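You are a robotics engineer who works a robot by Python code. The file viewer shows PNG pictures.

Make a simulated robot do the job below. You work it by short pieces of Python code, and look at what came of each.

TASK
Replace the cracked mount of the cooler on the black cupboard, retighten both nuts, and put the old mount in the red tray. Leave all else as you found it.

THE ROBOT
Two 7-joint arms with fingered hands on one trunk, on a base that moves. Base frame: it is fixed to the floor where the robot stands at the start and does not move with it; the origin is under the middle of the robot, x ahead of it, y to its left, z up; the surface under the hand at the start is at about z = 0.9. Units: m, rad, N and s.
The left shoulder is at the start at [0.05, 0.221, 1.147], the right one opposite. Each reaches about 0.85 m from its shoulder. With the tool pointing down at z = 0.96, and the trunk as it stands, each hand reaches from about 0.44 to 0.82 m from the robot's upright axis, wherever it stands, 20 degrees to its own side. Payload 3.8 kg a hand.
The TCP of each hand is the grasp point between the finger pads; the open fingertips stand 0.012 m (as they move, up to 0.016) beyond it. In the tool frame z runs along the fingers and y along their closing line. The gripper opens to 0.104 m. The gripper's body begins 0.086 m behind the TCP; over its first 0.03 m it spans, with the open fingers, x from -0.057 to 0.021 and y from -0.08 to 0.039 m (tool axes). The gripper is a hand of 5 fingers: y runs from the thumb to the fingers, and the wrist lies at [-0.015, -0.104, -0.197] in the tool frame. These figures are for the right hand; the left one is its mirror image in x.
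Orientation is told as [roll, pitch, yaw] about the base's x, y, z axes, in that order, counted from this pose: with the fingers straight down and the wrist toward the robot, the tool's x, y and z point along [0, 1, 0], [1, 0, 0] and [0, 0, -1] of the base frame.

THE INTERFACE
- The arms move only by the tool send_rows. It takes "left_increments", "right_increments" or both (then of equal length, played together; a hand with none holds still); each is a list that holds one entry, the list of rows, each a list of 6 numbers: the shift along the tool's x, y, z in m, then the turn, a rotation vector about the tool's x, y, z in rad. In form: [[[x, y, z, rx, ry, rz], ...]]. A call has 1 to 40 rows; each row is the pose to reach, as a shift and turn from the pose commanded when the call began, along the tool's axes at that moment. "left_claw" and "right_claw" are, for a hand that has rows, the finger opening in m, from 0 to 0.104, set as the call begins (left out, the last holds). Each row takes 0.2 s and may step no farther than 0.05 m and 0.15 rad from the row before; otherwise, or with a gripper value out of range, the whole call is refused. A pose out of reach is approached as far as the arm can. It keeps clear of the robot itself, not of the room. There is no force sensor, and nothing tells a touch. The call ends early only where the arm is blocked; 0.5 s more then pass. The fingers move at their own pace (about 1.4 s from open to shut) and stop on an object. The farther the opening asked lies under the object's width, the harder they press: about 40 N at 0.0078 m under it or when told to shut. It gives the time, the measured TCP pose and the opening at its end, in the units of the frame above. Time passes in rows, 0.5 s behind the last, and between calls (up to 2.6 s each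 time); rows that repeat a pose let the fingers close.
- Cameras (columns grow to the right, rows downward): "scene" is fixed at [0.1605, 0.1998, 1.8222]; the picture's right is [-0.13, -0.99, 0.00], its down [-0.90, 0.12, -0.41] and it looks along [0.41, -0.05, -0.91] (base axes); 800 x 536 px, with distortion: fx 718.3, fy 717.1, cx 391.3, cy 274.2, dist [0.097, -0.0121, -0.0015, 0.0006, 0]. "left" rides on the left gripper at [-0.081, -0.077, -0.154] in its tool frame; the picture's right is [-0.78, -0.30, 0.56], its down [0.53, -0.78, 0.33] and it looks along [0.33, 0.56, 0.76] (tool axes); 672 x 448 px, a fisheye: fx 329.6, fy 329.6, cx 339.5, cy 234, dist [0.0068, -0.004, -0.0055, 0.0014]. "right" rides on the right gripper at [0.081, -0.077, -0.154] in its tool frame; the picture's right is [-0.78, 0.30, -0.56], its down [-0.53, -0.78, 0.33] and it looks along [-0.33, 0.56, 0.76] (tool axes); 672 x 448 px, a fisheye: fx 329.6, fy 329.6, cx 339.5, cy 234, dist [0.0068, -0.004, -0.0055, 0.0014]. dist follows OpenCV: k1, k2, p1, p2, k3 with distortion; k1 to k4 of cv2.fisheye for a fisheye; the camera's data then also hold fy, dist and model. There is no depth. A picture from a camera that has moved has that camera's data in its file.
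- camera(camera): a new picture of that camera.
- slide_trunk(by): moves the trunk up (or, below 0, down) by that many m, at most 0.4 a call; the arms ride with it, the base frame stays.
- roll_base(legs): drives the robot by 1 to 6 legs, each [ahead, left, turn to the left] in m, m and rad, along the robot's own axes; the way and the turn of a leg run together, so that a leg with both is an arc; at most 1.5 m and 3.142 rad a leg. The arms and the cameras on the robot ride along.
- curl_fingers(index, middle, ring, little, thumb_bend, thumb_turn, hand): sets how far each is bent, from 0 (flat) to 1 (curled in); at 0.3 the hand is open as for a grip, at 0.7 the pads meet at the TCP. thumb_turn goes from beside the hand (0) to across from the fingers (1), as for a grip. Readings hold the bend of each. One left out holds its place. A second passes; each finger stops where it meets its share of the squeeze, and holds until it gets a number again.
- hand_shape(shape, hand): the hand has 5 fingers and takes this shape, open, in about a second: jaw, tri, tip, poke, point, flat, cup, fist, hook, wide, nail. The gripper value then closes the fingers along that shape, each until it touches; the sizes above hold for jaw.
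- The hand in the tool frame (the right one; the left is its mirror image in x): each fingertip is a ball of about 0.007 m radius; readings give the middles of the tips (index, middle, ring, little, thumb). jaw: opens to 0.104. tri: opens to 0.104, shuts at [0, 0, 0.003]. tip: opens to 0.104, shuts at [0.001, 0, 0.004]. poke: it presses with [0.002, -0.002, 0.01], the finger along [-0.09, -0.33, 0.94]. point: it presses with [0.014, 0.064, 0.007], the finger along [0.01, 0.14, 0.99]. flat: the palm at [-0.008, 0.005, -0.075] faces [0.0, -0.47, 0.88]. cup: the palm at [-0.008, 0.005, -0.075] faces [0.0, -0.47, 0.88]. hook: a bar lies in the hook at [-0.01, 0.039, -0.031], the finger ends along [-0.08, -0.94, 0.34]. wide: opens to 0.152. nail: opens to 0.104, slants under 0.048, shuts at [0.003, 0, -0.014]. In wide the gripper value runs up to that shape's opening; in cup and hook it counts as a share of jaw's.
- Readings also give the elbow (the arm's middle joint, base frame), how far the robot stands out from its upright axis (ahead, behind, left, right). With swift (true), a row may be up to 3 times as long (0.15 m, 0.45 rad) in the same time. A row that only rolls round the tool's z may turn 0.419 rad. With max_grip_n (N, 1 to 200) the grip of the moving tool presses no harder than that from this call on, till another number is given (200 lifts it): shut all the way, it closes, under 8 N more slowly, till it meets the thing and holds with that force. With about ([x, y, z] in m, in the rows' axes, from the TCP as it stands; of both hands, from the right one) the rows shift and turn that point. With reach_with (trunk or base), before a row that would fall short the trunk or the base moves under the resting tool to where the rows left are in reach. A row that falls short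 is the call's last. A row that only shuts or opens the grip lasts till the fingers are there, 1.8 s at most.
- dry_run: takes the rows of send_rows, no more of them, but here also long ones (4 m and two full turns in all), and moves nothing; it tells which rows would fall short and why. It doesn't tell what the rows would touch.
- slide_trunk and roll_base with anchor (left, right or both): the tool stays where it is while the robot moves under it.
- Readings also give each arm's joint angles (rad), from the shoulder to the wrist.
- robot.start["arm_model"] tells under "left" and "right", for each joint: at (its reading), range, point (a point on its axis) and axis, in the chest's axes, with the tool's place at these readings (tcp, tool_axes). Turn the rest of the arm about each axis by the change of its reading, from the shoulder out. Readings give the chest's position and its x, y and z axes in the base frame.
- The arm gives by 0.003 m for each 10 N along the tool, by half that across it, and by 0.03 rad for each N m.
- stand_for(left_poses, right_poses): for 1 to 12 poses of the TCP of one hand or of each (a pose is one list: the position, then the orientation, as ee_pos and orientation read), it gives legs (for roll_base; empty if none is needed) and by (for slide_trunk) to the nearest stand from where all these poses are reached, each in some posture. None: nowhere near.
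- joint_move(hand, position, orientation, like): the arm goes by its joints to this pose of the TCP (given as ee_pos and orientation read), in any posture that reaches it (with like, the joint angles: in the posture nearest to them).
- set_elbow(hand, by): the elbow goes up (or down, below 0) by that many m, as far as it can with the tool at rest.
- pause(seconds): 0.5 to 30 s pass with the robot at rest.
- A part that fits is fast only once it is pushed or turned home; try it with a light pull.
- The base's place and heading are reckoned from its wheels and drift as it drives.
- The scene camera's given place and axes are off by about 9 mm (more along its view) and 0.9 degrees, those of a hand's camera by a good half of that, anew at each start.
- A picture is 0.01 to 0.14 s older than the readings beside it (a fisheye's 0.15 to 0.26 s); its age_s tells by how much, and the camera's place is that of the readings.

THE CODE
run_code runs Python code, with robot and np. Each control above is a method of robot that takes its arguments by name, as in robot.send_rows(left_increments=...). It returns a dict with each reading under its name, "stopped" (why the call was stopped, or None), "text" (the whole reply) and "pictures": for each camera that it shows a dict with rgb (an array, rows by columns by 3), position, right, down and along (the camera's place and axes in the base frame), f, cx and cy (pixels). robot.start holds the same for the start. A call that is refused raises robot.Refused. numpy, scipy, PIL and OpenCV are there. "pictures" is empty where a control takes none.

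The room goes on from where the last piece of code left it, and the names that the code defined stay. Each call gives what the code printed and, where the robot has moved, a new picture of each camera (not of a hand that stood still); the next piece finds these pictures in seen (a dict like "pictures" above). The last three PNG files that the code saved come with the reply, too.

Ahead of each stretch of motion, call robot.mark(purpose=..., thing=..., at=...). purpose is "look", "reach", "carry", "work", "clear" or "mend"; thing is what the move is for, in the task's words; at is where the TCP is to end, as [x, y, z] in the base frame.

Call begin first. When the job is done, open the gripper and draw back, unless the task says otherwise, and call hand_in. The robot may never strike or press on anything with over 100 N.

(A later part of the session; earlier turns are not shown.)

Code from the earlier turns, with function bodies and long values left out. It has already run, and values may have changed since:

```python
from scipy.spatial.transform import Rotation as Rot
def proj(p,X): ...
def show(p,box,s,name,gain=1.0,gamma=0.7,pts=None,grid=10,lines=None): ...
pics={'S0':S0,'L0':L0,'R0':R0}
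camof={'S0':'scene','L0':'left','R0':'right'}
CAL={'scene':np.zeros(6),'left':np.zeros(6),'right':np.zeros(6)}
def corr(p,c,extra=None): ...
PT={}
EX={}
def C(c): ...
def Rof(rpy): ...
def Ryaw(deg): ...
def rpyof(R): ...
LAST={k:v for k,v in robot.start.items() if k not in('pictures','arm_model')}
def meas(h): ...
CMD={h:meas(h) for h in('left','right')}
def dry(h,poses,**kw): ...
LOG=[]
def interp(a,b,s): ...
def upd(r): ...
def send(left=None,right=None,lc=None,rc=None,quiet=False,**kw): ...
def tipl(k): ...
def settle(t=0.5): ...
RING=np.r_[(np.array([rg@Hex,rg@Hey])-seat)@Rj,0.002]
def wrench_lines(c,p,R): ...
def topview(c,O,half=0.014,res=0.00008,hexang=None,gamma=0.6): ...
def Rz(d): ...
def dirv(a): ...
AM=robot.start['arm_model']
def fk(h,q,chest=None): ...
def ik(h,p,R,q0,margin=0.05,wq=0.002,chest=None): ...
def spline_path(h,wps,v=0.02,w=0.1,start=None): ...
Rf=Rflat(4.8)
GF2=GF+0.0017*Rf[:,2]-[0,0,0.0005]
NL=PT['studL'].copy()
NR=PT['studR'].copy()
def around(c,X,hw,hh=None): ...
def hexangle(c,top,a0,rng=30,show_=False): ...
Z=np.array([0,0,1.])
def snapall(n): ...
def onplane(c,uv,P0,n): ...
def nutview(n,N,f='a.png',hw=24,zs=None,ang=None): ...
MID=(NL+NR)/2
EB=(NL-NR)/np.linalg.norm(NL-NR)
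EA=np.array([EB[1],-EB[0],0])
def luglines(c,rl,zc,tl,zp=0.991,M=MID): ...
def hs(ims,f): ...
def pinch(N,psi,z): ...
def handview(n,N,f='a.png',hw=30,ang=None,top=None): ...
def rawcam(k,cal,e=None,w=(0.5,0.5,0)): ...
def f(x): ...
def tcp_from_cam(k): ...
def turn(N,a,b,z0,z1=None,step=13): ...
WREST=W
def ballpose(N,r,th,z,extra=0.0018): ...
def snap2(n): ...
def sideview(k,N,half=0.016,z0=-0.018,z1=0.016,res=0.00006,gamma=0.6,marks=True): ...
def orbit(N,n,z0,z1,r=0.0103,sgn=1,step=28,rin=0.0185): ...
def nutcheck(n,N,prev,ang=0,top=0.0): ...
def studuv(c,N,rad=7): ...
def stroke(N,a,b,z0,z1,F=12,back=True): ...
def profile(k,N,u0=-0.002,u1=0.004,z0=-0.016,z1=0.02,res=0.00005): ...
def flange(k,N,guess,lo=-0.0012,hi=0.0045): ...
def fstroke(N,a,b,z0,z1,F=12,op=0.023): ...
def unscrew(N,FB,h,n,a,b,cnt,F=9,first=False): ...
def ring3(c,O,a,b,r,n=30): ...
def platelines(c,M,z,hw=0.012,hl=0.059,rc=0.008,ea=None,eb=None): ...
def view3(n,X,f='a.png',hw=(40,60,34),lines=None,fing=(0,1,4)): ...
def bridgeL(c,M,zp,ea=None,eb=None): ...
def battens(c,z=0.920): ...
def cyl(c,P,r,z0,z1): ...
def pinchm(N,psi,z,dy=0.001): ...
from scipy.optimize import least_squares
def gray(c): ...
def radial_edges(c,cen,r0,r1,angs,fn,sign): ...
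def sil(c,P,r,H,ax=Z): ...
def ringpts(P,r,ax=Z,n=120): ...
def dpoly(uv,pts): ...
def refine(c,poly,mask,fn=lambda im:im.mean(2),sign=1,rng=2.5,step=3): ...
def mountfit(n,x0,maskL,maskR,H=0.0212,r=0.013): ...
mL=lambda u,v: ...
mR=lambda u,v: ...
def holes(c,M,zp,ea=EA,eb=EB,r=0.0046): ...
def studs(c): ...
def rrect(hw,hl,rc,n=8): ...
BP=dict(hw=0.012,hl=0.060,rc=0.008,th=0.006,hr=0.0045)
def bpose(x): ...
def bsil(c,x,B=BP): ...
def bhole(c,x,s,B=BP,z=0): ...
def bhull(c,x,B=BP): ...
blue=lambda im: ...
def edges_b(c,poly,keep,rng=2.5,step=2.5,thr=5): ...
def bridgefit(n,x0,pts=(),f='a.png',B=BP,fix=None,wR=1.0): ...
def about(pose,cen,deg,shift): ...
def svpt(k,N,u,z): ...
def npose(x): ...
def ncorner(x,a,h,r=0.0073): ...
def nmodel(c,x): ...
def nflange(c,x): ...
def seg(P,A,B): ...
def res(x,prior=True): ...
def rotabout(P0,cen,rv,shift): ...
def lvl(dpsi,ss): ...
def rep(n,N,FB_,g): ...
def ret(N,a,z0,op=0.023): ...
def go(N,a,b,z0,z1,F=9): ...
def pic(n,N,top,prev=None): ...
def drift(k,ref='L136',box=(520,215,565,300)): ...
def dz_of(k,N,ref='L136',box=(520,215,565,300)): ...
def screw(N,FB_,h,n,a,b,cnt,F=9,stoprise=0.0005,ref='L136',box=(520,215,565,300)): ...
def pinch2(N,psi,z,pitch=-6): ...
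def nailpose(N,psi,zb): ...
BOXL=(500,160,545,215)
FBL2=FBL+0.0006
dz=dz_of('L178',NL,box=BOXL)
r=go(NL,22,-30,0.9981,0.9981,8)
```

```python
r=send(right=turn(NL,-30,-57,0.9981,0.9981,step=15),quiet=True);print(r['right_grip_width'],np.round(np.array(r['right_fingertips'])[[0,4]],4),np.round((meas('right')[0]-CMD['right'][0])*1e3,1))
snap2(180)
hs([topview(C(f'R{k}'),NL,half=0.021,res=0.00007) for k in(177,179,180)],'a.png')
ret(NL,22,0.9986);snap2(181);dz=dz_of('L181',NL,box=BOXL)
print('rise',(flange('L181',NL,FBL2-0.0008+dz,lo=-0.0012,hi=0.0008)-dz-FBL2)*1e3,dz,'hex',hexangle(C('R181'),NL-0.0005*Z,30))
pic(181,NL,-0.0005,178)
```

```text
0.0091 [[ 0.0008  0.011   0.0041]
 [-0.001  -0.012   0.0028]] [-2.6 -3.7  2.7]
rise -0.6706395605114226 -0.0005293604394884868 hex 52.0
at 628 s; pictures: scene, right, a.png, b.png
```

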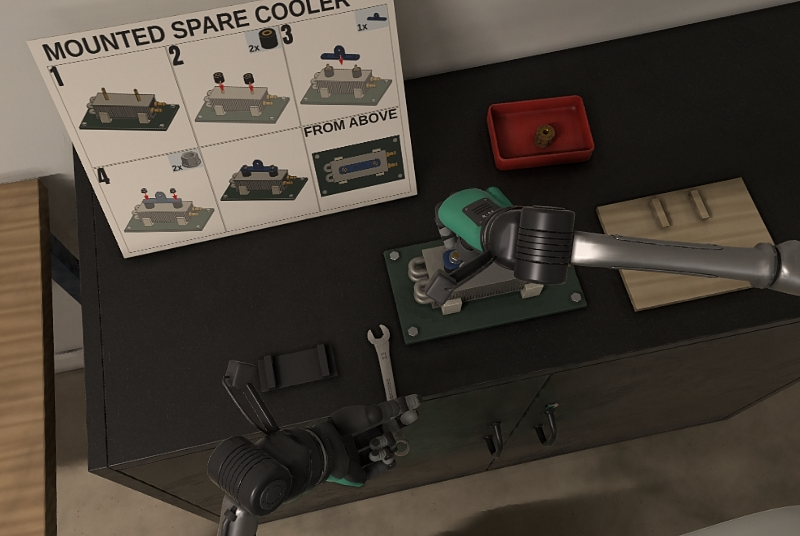

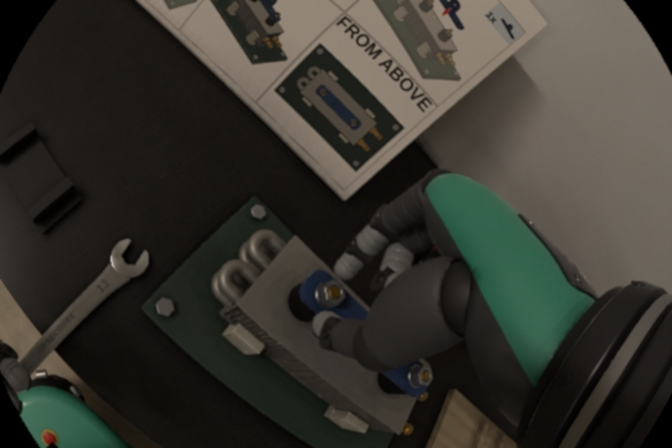

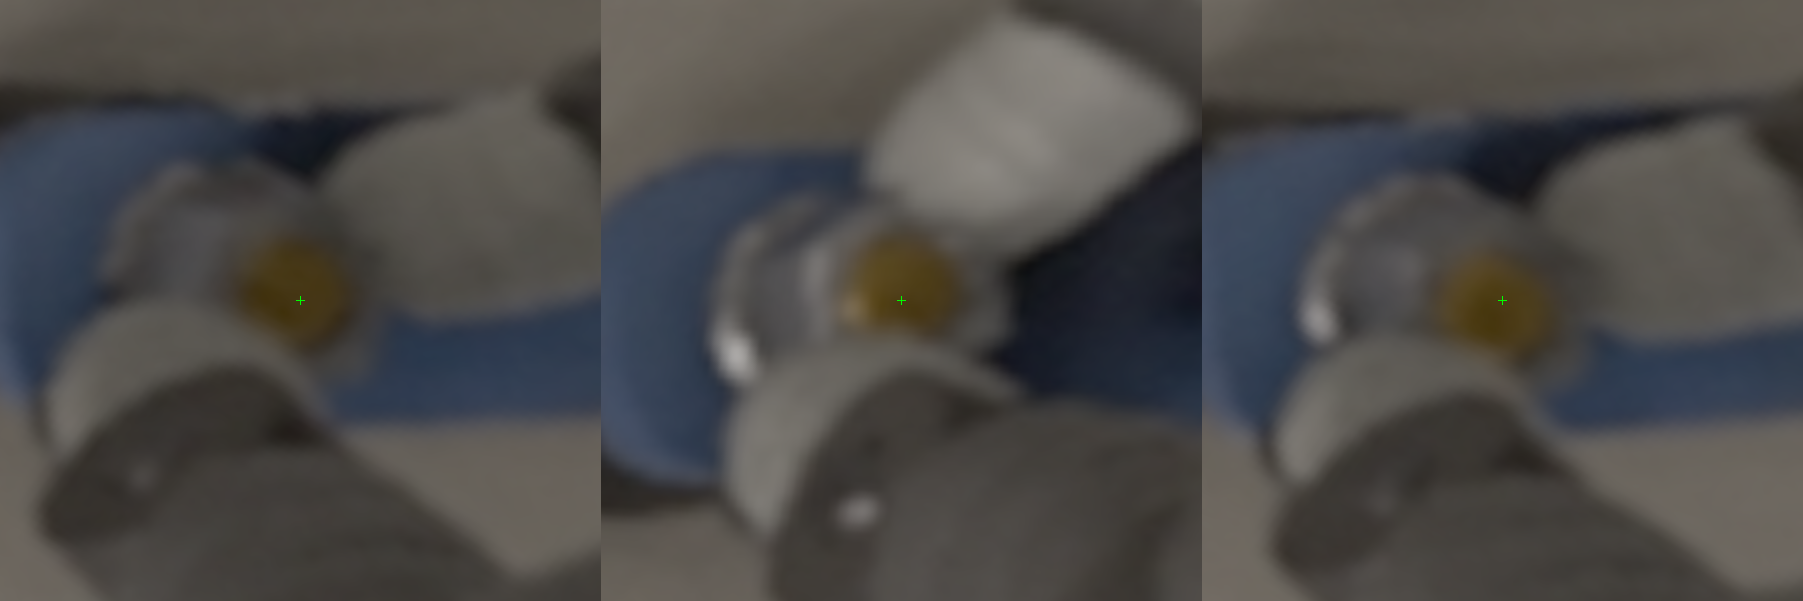

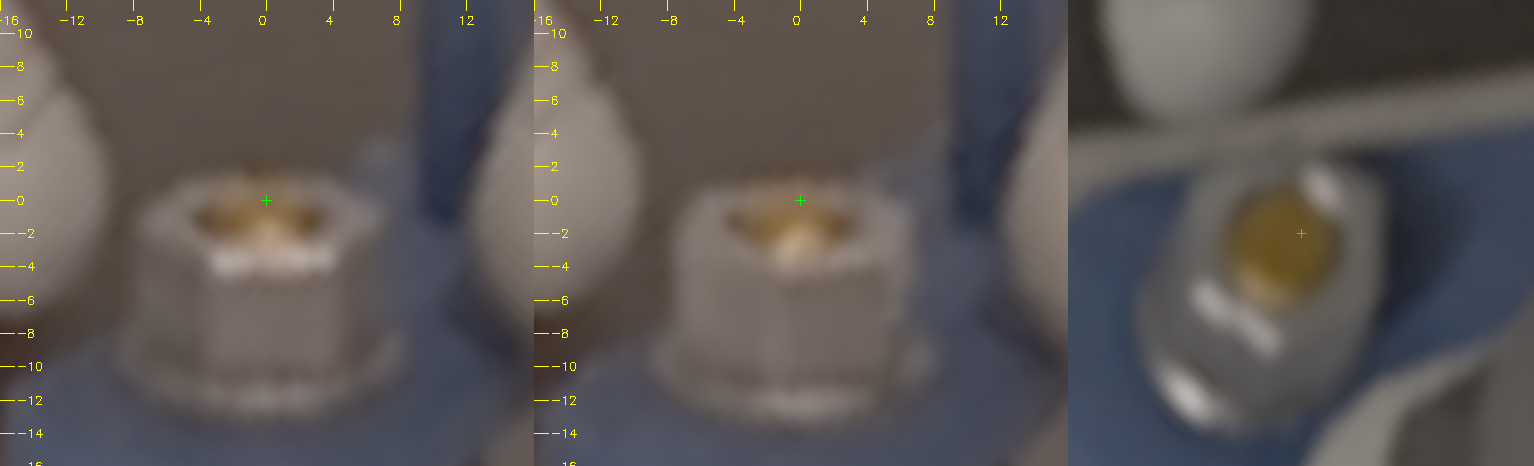

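```python
rng_=np.random.default_rng(0)
def flatL(N,th):
    phi=th-14;R=Rz(phi-4.8)@Rf;return np.r_[N[:2],0.9985]-R@np.array([-0.125,0,0.002]),R
def sols(h,p,R,n=40,margin=0.03):
    rg=np.array(AM[h]['range']);out=[]
    for i in range(n):
        q,e=ik(h,p,R,rng_.uniform(rg[:,0],rg[:,1]),margin=margin,wq=0.0005)
        if e<5e-4: out.append(q)
    return np.array(out)
for nm,N in(('L',NL),('R',NR)):
    for th in(-55,-30,-8,5,20,35,52):
        p,R=flatL(N,th);S=sols('left',p,R)
        txt=''
        for s6 in(-1,1):
            for s7 in(-1,1):
                m=S[(np.sign(S[:,5])==s6)&(np.sign(S[:,6])==s7)] if len(S) else []
                if len(m):
                    el=np.array([fk('left',q)[2][3] for q in m]);txt+=f' | j6{s6:+d} j7{s7:+d} n={len(m)} j5 {m[:,4].min():.2f}..{m[:,4].max():.2f} j6 {m[:,5].min():.2f}..{m[:,5].max():.2f} j7 {m[:,6].min():.2f}..{m[:,6].max():.2f} elz {el[:,2].min():.2f}..{el[:,2].max():.2f}'
        print(nm,th,np.round(p,3),txt)
```

```text
L -55 [0.49  0.195 0.998] 
L -30 [0.444 0.166 0.998]  | j6-1 j7+1 n=10 j5 -2.19..2.83 j6 -1.98..-1.64 j7 0.15..1.46 elz 1.06..1.26 | j6+1 j7-1 n=19 j5 -1.02..0.99 j6 1.61..1.98 j7 -2.97..-1.68 elz 1.06..1.25
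L -8 [0.418 0.126 0.998]  | j6-1 j7+1 n=11 j5 1.75..2.83 j6 -1.98..-1.18 j7 1.35..2.00 elz 0.94..1.23 | j6+1 j7-1 n=12 j5 -1.39..-0.25 j6 1.17..1.98 j7 -1.84..-1.14 elz 0.94..1.24
L 5 [0.41  0.099 0.998]  | j6-1 j7+1 n=11 j5 -2.83..2.83 j6 -1.98..-0.88 j7 0.95..2.21 elz 0.90..1.33 | j6+1 j7-1 n=15 j5 -1.42..-0.36 j6 0.89..1.72 j7 -1.58..-0.94 elz 0.94..1.22
L 20 [0.408 0.066 0.998]  | j6-1 j7+1 n=18 j5 -2.83..2.57 j6 -1.98..-0.50 j7 0.91..2.48 elz 0.87..1.35 | j6+1 j7-1 n=7 j5 -1.71..0.27 j6 0.50..1.66 j7 -1.92..-0.68 elz 0.90..1.31
L 35 [0.416 0.034 0.998]  | j6-1 j7+1 n=13 j5 -1.97..2.83 j6 -1.98..-0.09 j7 0.48..2.97 elz 0.86..1.35 | j6+1 j7-1 n=14 j5 -2.02..1.24 j6 0.08..1.54 j7 -2.59..-0.16 elz 0.89..1.34
L 52 [0.433 0.002 0.998]  | j6-1 j7-1 n=9 j5 0.04..0.85 j6 -1.28..-0.37 j7 -2.97..-1.07 elz 0.93..1.33 | j6-1 j7+1 n=6 j5 0.26..0.60 j6 -1.79..-1.56 j7 2.47..2.97 elz 0.86..0.88 | j6+1 j7-1 n=1 j5 -2.70..-2.70 j6 1.70..1.70 j7 -0.41..-0.41 elz 0.86..0.86 | j6+1 j7+1 n=13 j5 -2.69..-2.29 j6 0.43..1.20 j7 0.25..1.50 elz 0.95..1.27
R -55 [0.498 0.105 0.998] 
R -30 [0.453 0.076 0.998]  | j6-1 j7+1 n=3 j5 1.93..2.50 j6 -1.98..-1.64 j7 1.38..1.64 elz 1.02..1.14 | j6+1 j7-1 n=7 j5 -1.21..-0.29 j6 1.52..1.98 j7 -1.98..-1.50 elz 1.02..1.21
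R -8 [0.426 0.037 0.998]  | j6-1 j7+1 n=8 j5 1.53..2.83 j6 -1.98..-1.02 j7 1.48..2.11 elz 0.92..1.22 | j6+1 j7-1 n=19 j5 -1.54..0.11 j6 0.99..1.90 j7 -1.98..-1.03 elz 0.93..1.29
R 5 [0.418 0.01  0.998]  | j6-1 j7+1 n=16 j5 1.27..2.83 j6 -1.98..-0.70 j7 1.65..2.28 elz 0.89..1.23 | j6+1 j7-1 n=15 j5 -1.80..0.28 j6 0.67..1.89 j7 -1.96..-0.83 elz 0.89..1.31
R 20 [ 0.417 -0.023  0.998]  | j6-1 j7+1 n=15 j5 -2.63..2.60 j6 -1.98..-0.32 j7 1.18..2.69 elz 0.87..1.31 | j6+1 j7-1 n=19 j5 -2.02..0.52 j6 0.29..1.72 j7 -1.97..-0.45 elz 0.88..1.31
R 35 [ 0.424 -0.055  0.998]  | j6-1 j7-1 n=9 j5 0.12..1.20 j6 -0.83..-0.11 j7 -2.97..-1.36 elz 1.05..1.30 | j6-1 j7+1 n=6 j5 0.43..0.95 j6 -1.88..-1.37 j7 2.38..2.97 elz 0.86..0.90 | j6+1 j7-1 n=3 j5 -2.54..-2.07 j6 1.13..1.79 j7 -0.58..-0.01 elz 0.87..0.96 | j6+1 j7+1 n=9 j5 -2.83..2.83 j6 0.11..0.83 j7 0.17..2.24 elz 1.05..1.31
R 52 [ 0.442 -0.087  0.998]  | j6-1 j7-1 n=9 j5 0.57..0.70 j6 -1.07..-0.62 j7 -2.42..-1.64 elz 1.03..1.25 | j6-1 j7+1 n=7 j5 0.09..0.29 j6 -1.63..-1.57 j7 2.65..2.97 elz 0.86..0.88 | j6+1 j7+1 n=8 j5 -2.60..-2.44 j6 0.70..1.35 j7 0.30..1.32 elz 0.92..1.21
at 628 s; pictures: none, as the robot has not moved
```

```python
q0=np.array(LAST['left_joint angles'])
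qf=q0+np.array([0,0,0,0,-np.pi,-2*q0[5],-np.pi])
PRE=(GF2+0.045*dirv(94.8),Rf)
for tgt in [(np.array([0.345,0.225,0.98]),Rf),(np.array([0.345,0.225,1.02]),Rf)]:
    q1,e=ik('left',*tgt,qf);print('target',tgt[0],np.round(q1,2),e)
    for s in np.linspace(0,1,11):
        p,R,pts,_=fk('left',q0+(q1-q0)*s)
        box=np.array([[x,y,z] for x in(-0.024,0.058) for y in(-0.05,0.06) for z in(-0.129,0.011)]+[[-0.1,-0.09,-0.154]])@R.T+p
        print(round(s,1),np.round(p,3),'minz %.3f'%box[:,2].min(),'maxx %.3f'%box[:,0].max(),'wrist',np.round(pts[5],2))
def chain(q,poses,lab=None):
    for i,(p,R) in enumerate(poses):
        q,e=ik('left',p,R,q)
        if lab is None or i in lab or e>1e-3: print(i,np.round(p,3),np.round(q,2),'err %.4f'%e,'elbow',np.round(fk('left',q)[2][3],2))
    return q
q=chain(q1,[PRE,(GF2,Rf),(GF2+0.1*Z,Rf)]+[flatL(NR,t) for t in(20,30,40,53,40,30,20,10,0)]+[flatL(NL,t) for t in(15,30,40,52,40,30,20,10,0)])
for pitch in(45,55,65):
    T=(np.array([0.435,0.365,0.92]),Rof([0,np.radians(pitch),np.radians(5)]));A=flatL(NL,0)
    print('pitch',pitch);chain(q,[interp(A,T,s) for s in np.linspace(0,1,9)],lab=(4,8))
```

```text
target [0.345 0.225 0.98 ] [-0.08  0.64  0.53  2.2  -1.36  1.82 -1.03] 1.5497631293195457e-05
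0.0 [0.355 0.162 0.981] minz 0.917 maxx 0.402 wrist [0.28 0.33 1.11]
0.1 [0.435 0.198 1.018] minz 0.934 maxx 0.487 wrist [0.28 0.33 1.11]
0.2 [0.485 0.245 1.067] minz 0.993 maxx 0.544 wrist [0.29 0.34 1.11]
0.3 [0.505 0.284 1.123] minz 1.050 maxx 0.561 wrist [0.29 0.35 1.11]
0.4 [0.501 0.305 1.174] minz 1.101 maxx 0.549 wrist [0.3  0.36 1.1 ]
0.5 [0.481 0.302 1.212] minz 1.101 maxx 0.508 wrist [0.3  0.37 1.1 ]
0.6 [0.454 0.276 1.226] minz 1.047 maxx 0.485 wrist [0.3  0.38 1.1 ]
0.7 [0.427 0.238 1.206] minz 1.028 maxx 0.467 wrist [0.31 0.39 1.09]
0.8 [0.403 0.206 1.15 ] minz 1.026 maxx 0.441 wrist [0.31 0.4  1.09]
0.9 [0.378 0.198 1.068] minz 0.959 maxx 0.432 wrist [0.31 0.41 1.09]
1.0 [0.345 0.225 0.98 ] minz 0.920 maxx 0.432 wrist [0.31 0.42 1.08]
target [0.345 0.225 1.02 ] [ 0.01  0.69  0.55  2.22 -1.27  1.85 -0.91] 1.4520801637722598e-05
0.0 [0.355 0.162 0.981] minz 0.917 maxx 0.402 wrist [0.28 0.33 1.11]
0.1 [0.435 0.198 1.023] minz 0.939 maxx 0.488 wrist [0.28 0.33 1.11]
0.2 [0.485 0.242 1.079] minz 1.005 maxx 0.544 wrist [0.29 0.34 1.12]
0.3 [0.503 0.28  1.142] minz 1.069 maxx 0.561 wrist [0.29 0.35 1.12]
0.4 [0.495 0.298 1.199] minz 1.126 maxx 0.545 wrist [0.3  0.36 1.12]
0.5 [0.471 0.293 1.241] minz 1.125 maxx 0.503 wrist [0.3  0.37 1.12]
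0.6 [0.44  0.267 1.256] minz 1.074 maxx 0.472 wrist [0.3  0.38 1.12]
0.7 [0.41  0.23  1.237] minz 1.057 maxx 0.454 wrist [0.31 0.39 1.12]
0.8 [0.388 0.2   1.183] minz 1.059 maxx 0.429 wrist [0.31 0.4  1.12]
0.9 [0.369 0.195 1.104] minz 0.994 maxx 0.431 wrist [0.31 0.41 1.12]
1.0 [0.345 0.225 1.02 ] minz 0.960 maxx 0.432 wrist [0.31 0.42 1.12]
0 [0.347 0.22  0.901] [-0.18  0.58  0.43  2.12 -1.51  1.73 -1.24] err 0.0000 elbow [0.   0.39 0.91]
1 [0.351 0.175 0.901] [-0.16  0.54  0.32  2.19 -1.58  1.67 -1.16] err 0.0000 elbow [0.01 0.38 0.9 ]
2 [0.351 0.175 1.001] [ 0.01  0.66  0.4   2.3  -1.39  1.74 -0.87] err 0.0000 elbow [0.05 0.41 0.92]
3 [ 0.417 -0.023  0.998] [ 0.46  0.3  -0.3   2.2  -1.95  1.63 -0.57] err 0.0000 elbow [0.17 0.3  0.89]
4 [ 0.421 -0.044  0.998] [ 0.42  0.26 -0.38  2.28 -2.17  1.56 -0.39] err 0.0000 elbow [0.16 0.29 0.88]
5 [ 0.428 -0.065  0.998] [ 0.41  0.19 -0.49  2.32 -2.43  1.52 -0.21] err 0.0000 elbow [0.15 0.27 0.87]
6 [ 0.443 -0.089  0.998] [ 0.41  0.09 -0.65  2.3  -2.78  1.51  0.  ] err 0.0000 elbow [0.15 0.23 0.87]
7 [ 0.428 -0.065  0.998] [ 0.4   0.18 -0.48  2.32 -2.44  1.53 -0.23] err 0.0000 elbow [0.15 0.26 0.87]
8 [ 0.421 -0.044  0.998] [ 0.41  0.22 -0.37  2.28 -2.19  1.59 -0.41] err 0.0000 elbow [0.15 0.28 0.88]
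9 [ 0.417 -0.023  0.998] [ 0.45  0.26 -0.28  2.2  -1.98  1.67 -0.58] err 0.0000 elbow [0.16 0.29 0.88]
10 [ 0.417 -0.001  0.998] [ 0.52  0.28 -0.22  2.07 -1.81  1.77 -0.75] err 0.0000 elbow [0.18 0.3  0.89]
11 [0.421 0.02  0.998] [ 0.6   0.3  -0.2   1.92 -1.68  1.89 -0.91] err 0.0000 elbow [0.2  0.3  0.91]
12 [0.408 0.077 0.998] [ 0.38  0.36  0.02  2.16 -1.72  1.85 -0.78] err 0.0000 elbow [0.15 0.32 0.89]
13 [0.412 0.045 0.998] [ 0.28  0.29 -0.06  2.35 -1.99  1.71 -0.56] err 0.0000 elbow [0.12 0.3  0.87]
14 [0.42  0.024 0.998] [ 0.25  0.24 -0.16  2.43 -2.23  1.63 -0.39] err 0.0000 elbow [0.11 0.29 0.87]
15 [0.433 0.002 0.998] [ 0.24  0.17 -0.33  2.46 -2.56  1.58 -0.2 ] err 0.0011 elbow [0.11 0.26 0.86]
16 [0.42  0.024 0.998] [ 0.24  0.22 -0.16  2.43 -2.24  1.65 -0.41] err 0.0000 elbow [0.11 0.28 0.87]
17 [0.412 0.045 0.998] [ 0.28  0.26 -0.05  2.35 -2.01  1.73 -0.57] err 0.0000 elbow [0.12 0.3  0.87]
18 [0.408 0.066 0.998] [ 0.34  0.29  0.02  2.23 -1.82  1.84 -0.72] err 0.0000 elbow [0.14 0.31 0.88]
19 [0.408 0.088 0.998] [ 0.43  0.33  0.04  2.09 -1.69  1.94 -0.86] err 0.0000 elbow [0.16 0.32 0.89]
20 [0.412 0.11  0.998] [ 0.53  0.47 -0.04  1.92 -1.51  1.96 -1.  ] err 0.0000 elbow [0.18 0.35 0.92]
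pitch 45
4 [0.424 0.237 0.959] [ 0.99  0.96 -0.64  1.59 -1.4   1.96 -1.89] err 0.0000 elbow [0.2  0.45 1.04]
8 [0.435 0.365 0.92 ] [ 1.13  1.11 -0.86  1.59 -1.75  1.88 -2.67] err 0.0000 elbow [0.19 0.47 1.08]
pitch 55
4 [0.424 0.237 0.959] [ 1.08  0.97 -0.78  1.51 -1.3   1.96 -1.91] err 0.0000 elbow [0.21 0.45 1.06]
8 [0.435 0.365 0.92 ] [ 1.37  1.05 -1.17  1.4  -1.63  1.93 -2.71] err 0.0000 elbow [0.21 0.46 1.1 ]
pitch 65
4 [0.424 0.237 0.959] [ 1.18  0.97 -0.93  1.43 -1.2   1.96 -1.93] err 0.0000 elbow [0.22 0.45 1.07]
8 [0.435 0.365 0.92 ] [ 1.61  0.95 -1.55  1.2  -1.44  1.95 -2.78] err 0.0000 elbow [0.24 0.44 1.13]
at 628 s; pictures: none, as the robot has not moved
```

```python
p0,R0_=CMD['right']
RP=(np.array([0.605,-0.125,1.065]),Ryaw(45))
wps=[(p0+0.02*Z,R0_),(p0+[0.008,-0.006,0.046],Ryaw(24)),(np.array([0.57,-0.01,1.063]),Ryaw(33)),RP]
ps=spline_path('right',wps,v=0.028)
print(dry('right',ps)['text'].split('\n')[0])
robot.mark(purpose='clear',thing='left nut',at=[float(x) for x in RP[0]])
r=send(right=ps);settle(0.5)
snap2(182)
hs([topview(C(k),N-0.0005*Z,half=0.016,res=0.00008,hexang=52) for k in('R182','S182') for N in(NL,NR)],'a.png')
print([[hexangle(C(k),N-0.0007*Z,30) for N in(NL,NR)] for k in('R182','S182')])
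hs([sideview('L182',N,half=0.02,z0=-0.024,z1=0.008,res=0.00006,gamma=0.55) for N in(NL,NR)],'b.png')
```

```text
right hand would fall short: row 10, 11, 12 (row 10: joint 7 at its end (1 is at the shoulder); short by 0.014 m and 0.035 rad; another posture of the arm reaches the last pose; with reach_with the robot looks for a place from which the rows are in reach)
t=630.5 right cmd [ 0.605 -0.125  1.065] [ 0.  0. 45.] err mm [-12.6  30.9   1.9] deg [ 0.23 -0.25 -4.21] grip 0.0244
[[np.float64(50.0), np.float64(50.0)], [np.float64(54.0), np.float64(50.0)]]
at 631 s; pictures: scene, right, a.png, b.png
```

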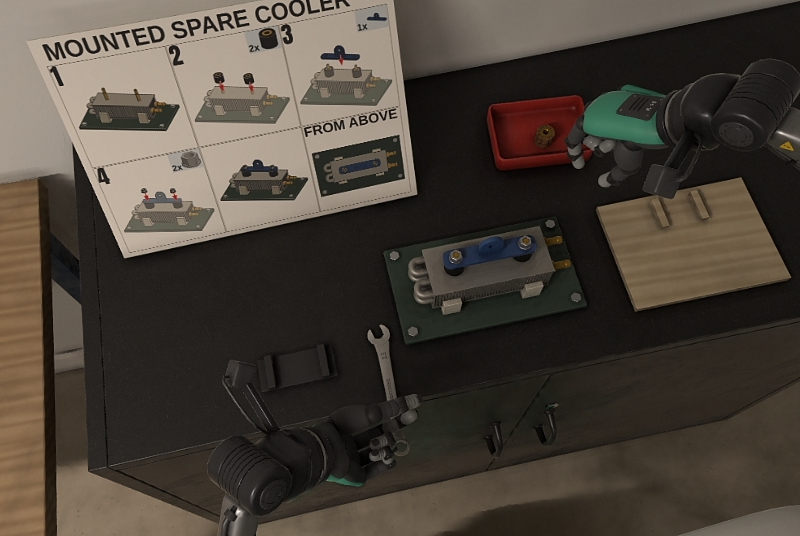

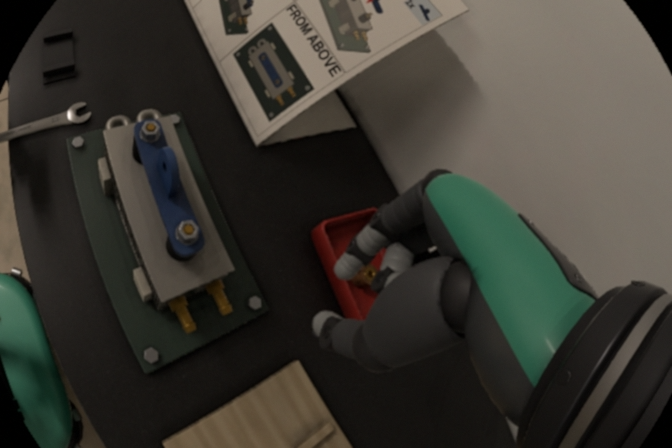

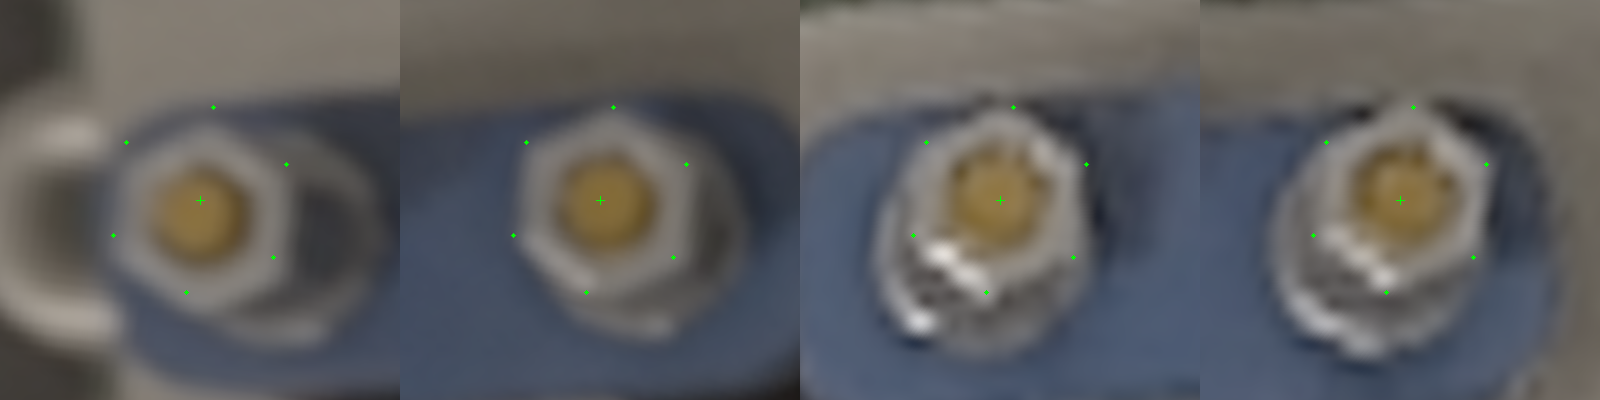

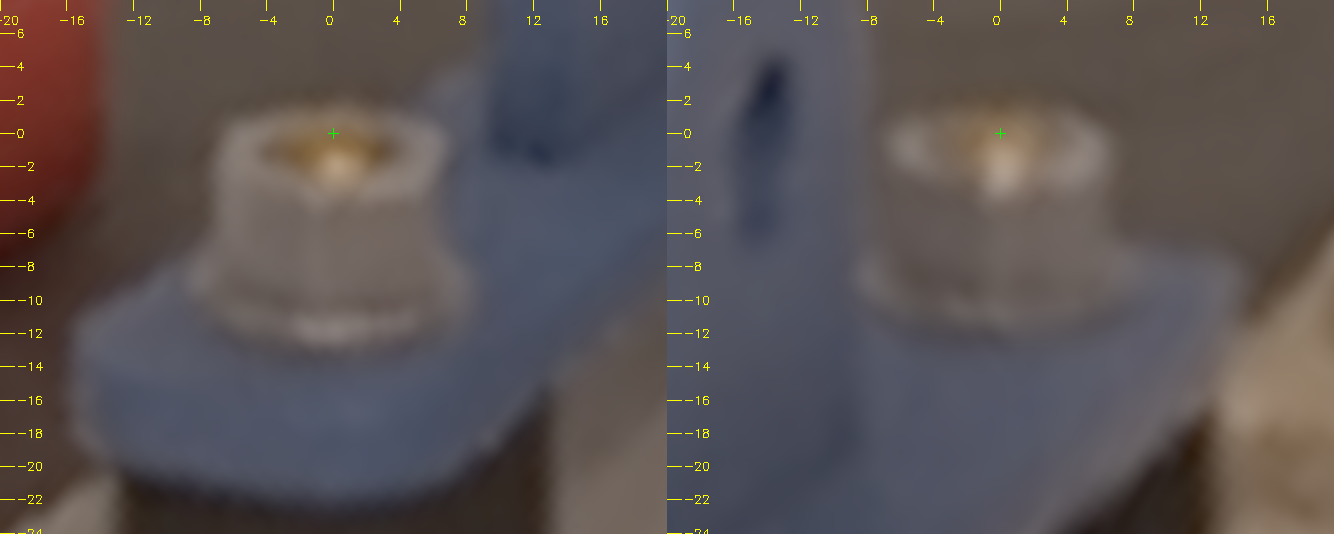

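```python
CMD['right']=meas('right')
tgt=(np.array([0.346,0.225,0.985]),Rf)
q1,e=ik('left',*tgt,np.array([-0.1,0.62,0.4,2.25,-1.5,1.7,-0.95]));print(np.round(q1,2),e,rpyof(Rf))
robot.mark(purpose='reach',thing='spanner',at=[float(x) for x in GF2])
try:
    r=robot.joint_move(hand='left',position=[float(x) for x in tgt[0]],orientation=[float(x) for x in rpyof(tgt[1])],like=[float(x) for x in q1]);upd(r);print(r['text'])
    CMD['left']=tgt
except robot.Refused as ex: print('refused',ex)
```

```text
[-0.07  0.66  0.53  2.2  -1.34  1.82 -1.02] 5.296531540626197e-06 [-1.65457213  1.57079633  0.        ]
t: 636.0
left_ee_pos: [0.346, 0.2258, 0.9845]
left_orientation: [-1.079, 1.568, 0.573]
left_grip_width: 0.0277
left_shape: tri
left_bend: [0.6, 0.59, 0.95, 0.96, 0.59, 1.0]
left_fingertips: [[-0.0082, 0.0221, 0.0039], [0.0083, 0.0207, 0.0046], [0.0248, -0.0066, -0.0561], [0.0364, -0.0082, -0.0615], [0.0003, -0.0219, 0.0023]]
left_joint angles: [-0.393, 1.012, 0.611, 2.199, -1.11, 1.471, -1.147]
left_elbow: [0.0019, 0.4778, 1.0124]
right_ee_pos: [0.5931, -0.0926, 1.0657]
right_orientation: [0.001, -0.002, 0.718]
right_grip_width: 0.0244
right_shape: tip
right_bend: [0.61, 0.93, 0.95, 0.96, 0.61, 1.0]
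right_fingertips: [[0.0, 0.0199, 0.004], [-0.0087, -0.0029, -0.0473], [-0.0251, -0.0072, -0.0566], [-0.0358, -0.0076, -0.0625], [-0.0005, -0.0185, 0.0026]]
right_joint angles: [1.855, 0.71, -1.429, 1.529, -1.55, 1.162, -3.012]
right_elbow: [0.2917, -0.39, 1.1816]
trunk travel left (down, up): [-0.225, 0.231]
robot x, y, heading: [-0.0018, -0.0042, -0.003]
stands out: [0.651, 0.316, 0.55, 0.461]
chest position: [0.012, 0.0001, 1.1521]
chest axes: [[0.9898, 0.0, -0.1427], [0.0, 1.0, -0.0001], [0.1427, 0.0001, 0.9898]]
at 636 s; pictures: scene, left
```

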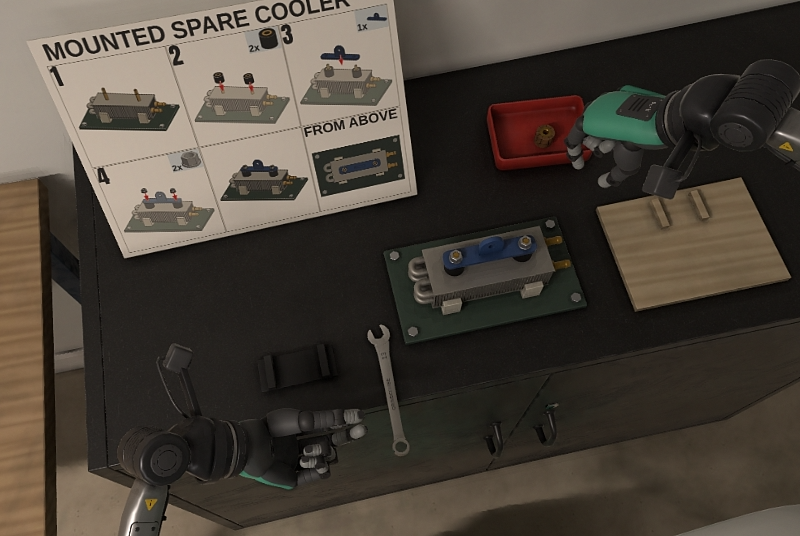

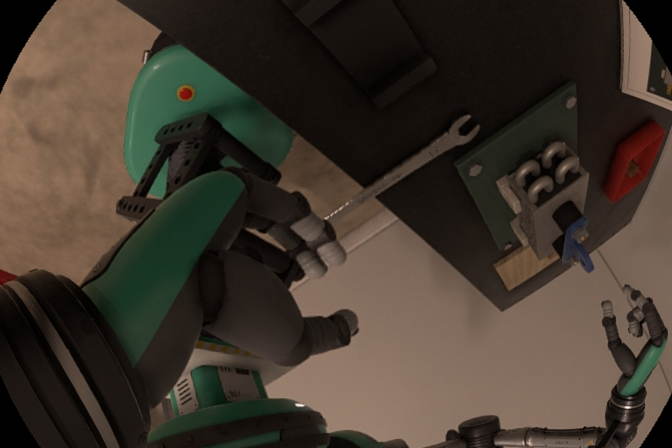

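```python
T=(np.array([0.435,0.365,0.93]),Rof([0,np.radians(55),np.radians(5)]))
def up(P,dz): return (P[0]+dz*Z,P[1])
A=flatL(NL,0)
seq=[PRE,(GF2,Rf),(GF2+0.06*Z,Rf),up(flatL(NR-0.03*dirv(53),35),0.02),flatL(NR-0.02*dirv(53),55)]+[flatL(NR,t) for t in(55,45,35,25,15,5,-5,-12)]+[flatL(NR-0.03*dirv(0),-5),flatL(MID-0.04*dirv(20),25),flatL(NL-0.02*dirv(55),57)]+[flatL(NL,t) for t in(57,45,35,25,15,5,-5,-12)]+[up(interp(A,T,s),0.04) for s in(0.25,0.5,0.75)]+[T]
try: print(dry('left',seq)['text'])
except robot.Refused as ex:
    print(ex);print(dry('left',seq[:16])['text'])
snapall(183)
ims=[]
for k,hw in(('L183',130),('S183',90)):
    c=C(k);ims.append(show(c,around(c,np.array([0.42,0.17,0.91]),hw),450/hw,None,gamma=0.6,lines=wrench_lines(c,*WREST)+[ring3(c,NL,EA,EB,0.004)],grid=20))
hs(ims,'a.png')
```

```text
every row is in reach
left fingertips at the last pose, as now bent (base frame): [[0.444, 0.358, 0.911], [0.443, 0.374, 0.911], [0.475, 0.394, 0.968], [0.478, 0.405, 0.972], [0.42, 0.364, 0.946]]
at 636 s; pictures: scene, a.png
```

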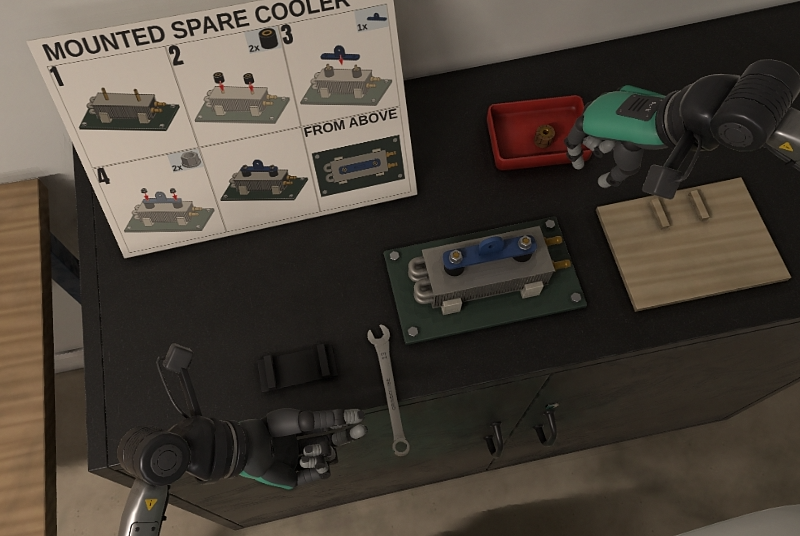

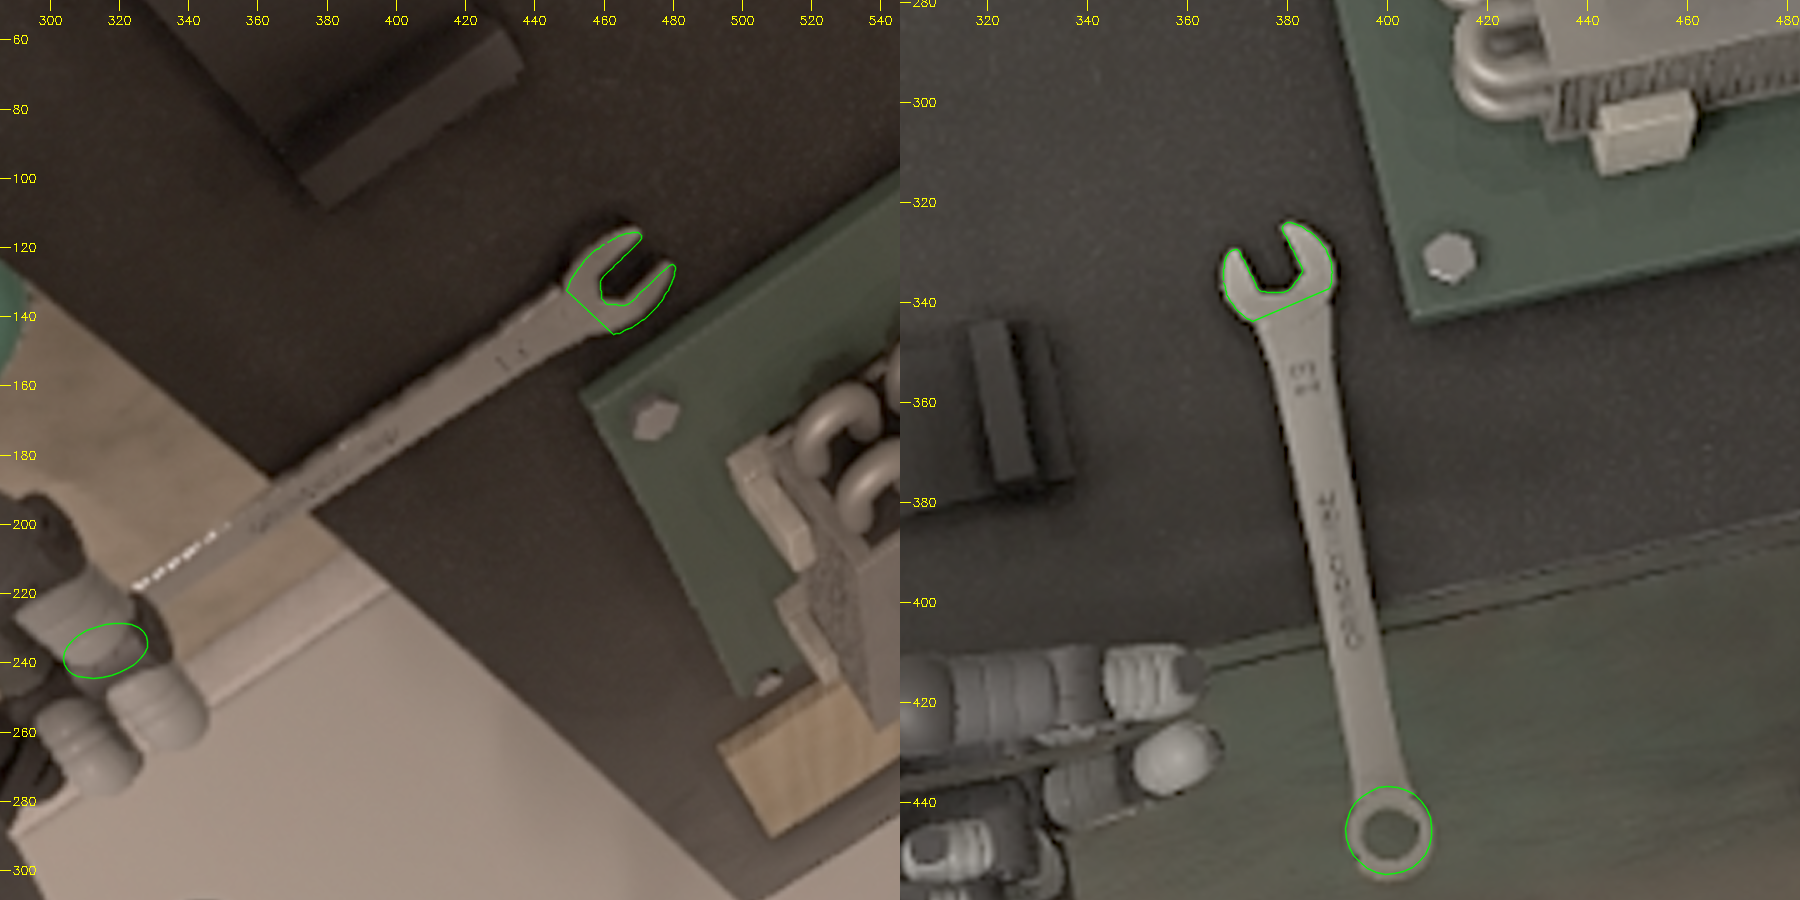

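```python
for t,h,cmd,p,R,w in LOG:
    if h=='left' and t>40:
        e=cmd[1].T@(p-cmd[0])*1e3;er=np.degrees(Rot.from_matrix(cmd[1].T@R).as_rotvec())
        x=-cmd[1][:,0];print(t,np.round(cmd[0],4),'phi %.1f pitch %.1f'%(np.degrees(np.arctan2(x[1],x[0])),np.degrees(np.arcsin(x[2]))),'err tool',np.round(e,1),np.round(er,1),w)
print(RING,np.round(WREST[0]+WREST[1]@RING,4))
```

```text
56.8 [0.6007 0.1877 0.94  ] phi -70.6 pitch -0.0 err tool [ 1.9  1.2 -2.4] [-0.1  0.  -0.2] 0.023
59.2 [0.5995 0.1926 0.8945] phi -70.6 pitch -0.0 err tool [1.3 0.9 0.2] [-0.1  0.1 -0.2] 0.023
61.1 [0.5995 0.1926 0.8945] phi -70.6 pitch -0.0 err tool [ 1.5  0.8 -0.3] [-0.1  0.1 -0.2] 0.0073
63.1 [0.5995 0.1926 0.8945] phi -70.6 pitch -0.0 err tool [1.4 0.8 0.2] [-0.1  0.1 -0.2] 0.0203
63.7 [0.5995 0.1926 0.8912] phi -70.6 pitch -0.0 err tool [ 0.9  0.3 -2.8] [-0.2  0.  -0.2] 0.0203
65.0 [0.5995 0.1926 0.8912] phi -70.6 pitch -0.0 err tool [ 1.   0.3 -2.3] [-0.2  0.1 -0.2] 0.0106
66.3 [0.5995 0.1926 0.9032] phi -70.6 pitch -0.0 err tool [ 0.5  0.8 -1.6] [-0.1  0.1 -0. ] 0.0085
73.2 [0.5125 0.1877 0.9032] phi -174.0 pitch -0.0 err tool [ 1.7  0.  -0.8] [ 0.1 -0.2  0.1] 0.0079
75.5 [0.4251 0.178  0.8955] phi -174.0 pitch -0.0 err tool [ 0.1 -1.7 -0.4] [ 0.1 -0.2 -0.1] 0.0085
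77.2 [0.4251 0.178  0.8945] phi -174.0 pitch -0.0 err tool [ 0.1 -0.3 -0.6] [ 0.  -0.3  0.1] 0.023
78.5 [0.4251 0.178  0.9455] phi -174.0 pitch -0.0 err tool [1.4 0.3 0.6] [ 0.1 -0.1 -0.1] 0.023
84.1 [0.342 0.225 0.935] phi 2.0 pitch 0.0 err tool [ 1.  -1.  -1.2] [ 0.  -0.1  0. ] 0.023
87.3 [0.3506 0.1767 0.9015] phi 4.8 pitch -0.0 err tool [ 0.4 -2.1  0.1] [ 0.1 -0.1  0.1] 0.029
88.2 [0.3508 0.175  0.901 ] phi 4.8 pitch 0.0 err tool [-0.6 -0.5 -0.6] [ 0.1 -0.1  0.1] 0.0285
90.3 [0.3508 0.175  0.901 ] phi 4.8 pitch 0.0 err tool [-0.6 -0.4 -0.6] [0.2 0.  0.1] 0.0
91.8 [0.3508 0.175  0.909 ] phi 4.8 pitch -0.0 err tool [-0.7 -1.  -0.4] [ 0.1 -0.1  0.1] 0.0
93.9 [0.3508 0.175  0.919 ] phi 4.8 pitch -0.0 err tool [-1.9 -0.7 -0. ] [ 0.1 -0.2  0. ] 0.0
101.8 [0.3818 0.0968 0.9994] phi -9.4 pitch 0.9 err tool [-1.1 -0.4 -1.5] [-0.3 -0.3 -0. ] 0.0
103.6 [0.393  0.0975 0.9943] phi -8.3 pitch 2.3 err tool [-0.8  0.3 -1. ] [ 0.3 -0.1 -0. ] 0.0
106.2 [0.4098 0.0982 0.9942] phi -8.1 pitch 2.1 err tool [ 0.4  0.5 -1.5] [0.2 0.1 0.1] 0.0
107.7 [0.4098 0.0982 0.9942] phi -8.1 pitch 2.1 err tool [ 0.3  0.1 -1.7] [0.2 0.2 0.2] 0.0
109.6 [0.4084 0.0874 0.9942] phi -3.1 pitch 2.1 err tool [ 1.4 -0.2 -1.1] [-0.2 -0.1 -0.3] 0.0
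111.5 [0.4081 0.0743 0.9942] phi 2.9 pitch 2.1 err tool [ 1.2  0.9 -0.4] [-0.1  0.   0.3] 0.0
114.0 [0.4138 0.04   0.9942] phi 18.9 pitch 2.1 err tool [ 0.2 -1.8 -1.5] [ 0.2 -0.  -0.1] 0.0
115.1 [0.4128 0.0431 0.9942] phi 17.4 pitch 2.1 err tool [ 0.6 -0.5 -0.5] [-0.   0.1 -0.1] 0.0
117.1 [0.3956 0.033  0.9942] phi 17.4 pitch 2.1 err tool [-0.6  0.   0.2] [ 0.  -0.1 -0.2] 0.0
120.5 [0.3988 0.0066 0.994 ] phi -6.7 pitch 0.6 err tool [ 0.6 -1.  -0.9] [ 0.1  0.2 -0.2] 0.0
123.0 [0.3932 0.0058 0.9959] phi -4.8 pitch 7.5 err tool [ 1.  -0.5 -2. ] [-0.1  0.3  0.2] 0.0
125.1 [0.3932 0.0058 0.9959] phi -4.8 pitch 7.5 err tool [ 1.1 -0.3 -2. ] [-0.1  0.2  0.2] 0.0033
127.4 [0.3894 0.0057 0.9771] phi -10.4 pitch -2.6 err tool [-0.9 -0.8 -1. ] [-0.1 -0.1  0.1] 0.0023
129.1 [0.3894 0.0057 0.9771] phi -10.4 pitch -2.6 err tool [-0.9 -0.9 -0.8] [-0.1 -0.1  0.1] 0.0079
130.4 [0.3894 0.0057 0.9771] phi -10.4 pitch -2.6 err tool [-0.9 -0.9 -0.8] [-0.  -0.1  0.1] 0.0001
132.3 [0.3901 0.004  0.9974] phi -6.3 pitch 2.2 err tool [-0.7 -1.2  0. ] [ 0.1  0.2 -0.1] 0.0001
134.6 [0.3955 0.0049 0.9972] phi -4.4 pitch 9.0 err tool [-0.4 -0.5 -0.6] [-0.1  0.2 -0.1] 0.0001
137.3 [0.4163 0.0068 0.9976] phi -5.3 pitch 7.7 err tool [-0.  -0.2 -2. ] [-0.   0.3  0.2] 0.0001
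141.1 [0.3979 0.0049 0.9973] phi -8.5 pitch -1.9 err tool [ 0.1 -0.6 -1.8] [-0.2  0.1  0.1] 0.0001
143.0 [0.4022 0.0073 1.0018] phi -8.5 pitch -1.9 err tool [ 0.2 -1.5 -0.6] [-0.1 -0.   0.1] 0.0001
145.0 [0.4057 0.008  1.0018] phi -8.5 pitch 2.0 err tool [ 3.9 -1.4 -1.1] [-0.3  0.1 -0. ] 0.0001
146.8 [0.4007 0.0075 1.0018] phi -8.5 pitch 5.1 err tool [-0.6 -0.6 -0.3] [ 0.  0. -0.] 0.0001
149.4 [0.406  0.0071 0.9959] phi -6.7 pitch 5.1 err tool [-0.4 -0.  -1.1] [-0.  -0.1  0. ] 0.0001
152.7 [ 0.4141 -0.011   0.994 ] phi 1.9 pitch 5.1 err tool [-0.8 -0.4 -0.4] [ 0.1  0.4 -0. ] 0.0001
156.1 [ 0.4211 -0.0536  0.994 ] phi 21.4 pitch 5.1 err tool [ 0.1  0.2 -0.6] [-0.1 -0.1  0.3] 0.0001
159.6 [ 0.4001 -0.0646  0.9955] phi 20.6 pitch 5.1 err tool [-0.2 -2.  -2.1] [ 0.  -0.1  0.1] 0.0001
163.6 [0.385 0.17  0.985] phi 10.7 pitch 3.6 err tool [-1.3  0.4 -1.8] [-0.   0.1 -0. ] 0.0001
180.6 [0.3503 0.1723 0.9022] phi 8.8 pitch 4.1 err tool [-0.6 -0.4  0.2] [-0.2  0.   0. ] 0.0001
182.4 [0.3503 0.1723 0.9022] phi 8.8 pitch 4.1 err tool [-1.1 -0.3  0.1] [-0.1  0.   0. ] 0.0278
186.6 [0.355 0.16  0.98 ] phi 17.7 pitch 3.6 err tool [-0.7 -0.  -1.4] [-0.2  0.2 -0.1] 0.0278
[-0.14627227  0.03812459  0.002     ] [0.3241 0.1739 0.9074]
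at 636 s; pictures: none, as the robot has not moved
```

```python
for k in('L182','R182','S182','L183','R183','S183','L71','L85'):
    c=C(k);print(k,[np.round(studuv(c,N,rad=5)-proj(c,N)[0],2) for N in(NL,NR)])
print(list(PT.keys()))
```

```text
L182 [array([0.88, 0.09]), array([0.91, 1.62])]
R182 [array([-1.71,  0.76]), array([-0.51,  1.24])]
S182 [array([-0.36,  0.21]), array([-0.  ,  0.08])]
L183 [array([-0.18, -0.08]), array([-3.74,  1.02])]
R183 [array([-0.11,  0.85]), array([0.14, 1.  ])]
S183 [array([-0.36,  0.21]), array([-0.02,  0.07])]
L71 [array([1.74, 1.39]), array([2.18, 4.22])]
L85 [array([1.15, 0.54]), array([-1.32, -1.92])]
['studL', 'studR', 'cBL', 'cBR', 'cFR', 'cFL', 'bBR', 'bFR', 'bFL', 'bBL', 'ring', 'jaw1', 'jaw2', 'boardBL', 'boardFL', 'boardFR', 'sheet', 'bar2BR', 'bar1BR', 'jin1', 'jin2', 'bar2FR', 'bar1FR', 'rbaseFR', 'w2jaw1', 'w2jaw2', 'w4jaw1', 'w4jaw2', 'w4jin1', 'w4jin2', 'w4ring', 'w5ring', 'w5j1', 'w5j2', 'pBL', 'w6j1', 'w6j2', 'w6ring', 'b1FL', 'b1BL', 'b1FR', 'b2FL', 'b2BL', 'spare', 'boardBR']
at 636 s; pictures: none, as the robot has not moved
```

```python
def rot_for_shift(k,X,duv):
    "extra rotation of camera k that moves the projection of X by duv"
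    sl={a:b for a,b in pics[k].items() if a not in('rgb','f32')};e0=EX.get(k);e0=np.zeros(6) if e0 is None else e0
    u0=proj(corr(sl,CAL[camof[k]],e0),X)
    f=lambda r:np.r_[(proj(corr(sl,CAL[camof[k]],e0+np.r_[0,0,0,r]),X)-u0-duv).ravel(),r*30]
    EX[k]=e0+np.r_[0,0,0,least_squares(f,np.zeros(3),x_scale=1e-3).x]
def fixR(k,which=(0,1)):
    Ns=np.array([(NL,NR)[i] for i in which]);c=C(k);d=np.array([studuv(c,N,rad=5)-proj(c,N)[0] for N in Ns]);rot_for_shift(k,Ns,d);return np.round(d,1)
XB=np.r_[MID[:2],0.9905,0,0,5.4];BP2=dict(BP);BP2['th']=0.0058
def bridge_outline(c):
    p,R=bpose(XB);t=np.linspace(0,np.pi,15)
    return proj(c,np.array([p+R@np.array([s*0.004,0.017*np.cos(a),0.019+0.017*np.sin(a)]) for s in(-1,1) for a in t]+[p+R@np.array([s*0.004,q*0.017,0]) for s in(-1,1) for q in(-1,1)]))
def blueshift(k,f=None):
    c=C(k);o=bridge_outline(c);nut=[proj(c,np.r_[ringpts(N,0.009,n=12),ringpts(N-0.01*Z,0.009,n=12)]) for N in(NL,NR)]
    keep=lambda q: dpoly(o,q[None])[0]>1 and all(dpoly(m,q[None])[0]>1 for m in nut)
    d=np.zeros(2);S=bsil(c,XB,BP2)
    for it in range(3):
        E=edges_b(c,bhull(c,XB,BP2)+d,keep,rng=3 if it==0 else 2,step=2)
        s=least_squares(lambda x:np.r_[dpoly(S+x[:2],E)-x[2],0.15*x[:2],2*x[2]],np.r_[d,0],loss='soft_l1',f_scale=0.4);d=s.x[:2]
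    if f:
        H_=bhull(c,XB,BP2)+d;return show(c,around(c,XB[:3],95),4,None,gamma=0.6,pts=E,lines=[np.r_[H_,H_[:1]]]),d,len(E)
    return d,len(E)
ims=[]
for k in('L182','L183','L44','L60'):
    im,d,m=blueshift(k,f=1);print(k,np.round(d,2),m);ims.append(im)
hs(ims[:2],'a.png');hs(ims[2:],'b.png')
```

```text
L182 [ 0.53 -0.33] 51
L183 [-1.88  0.18] 37
L44 [ 1.41 -1.32] 90
L60 [2.99 1.18] 70
at 636 s; pictures: a.png, b.png
```

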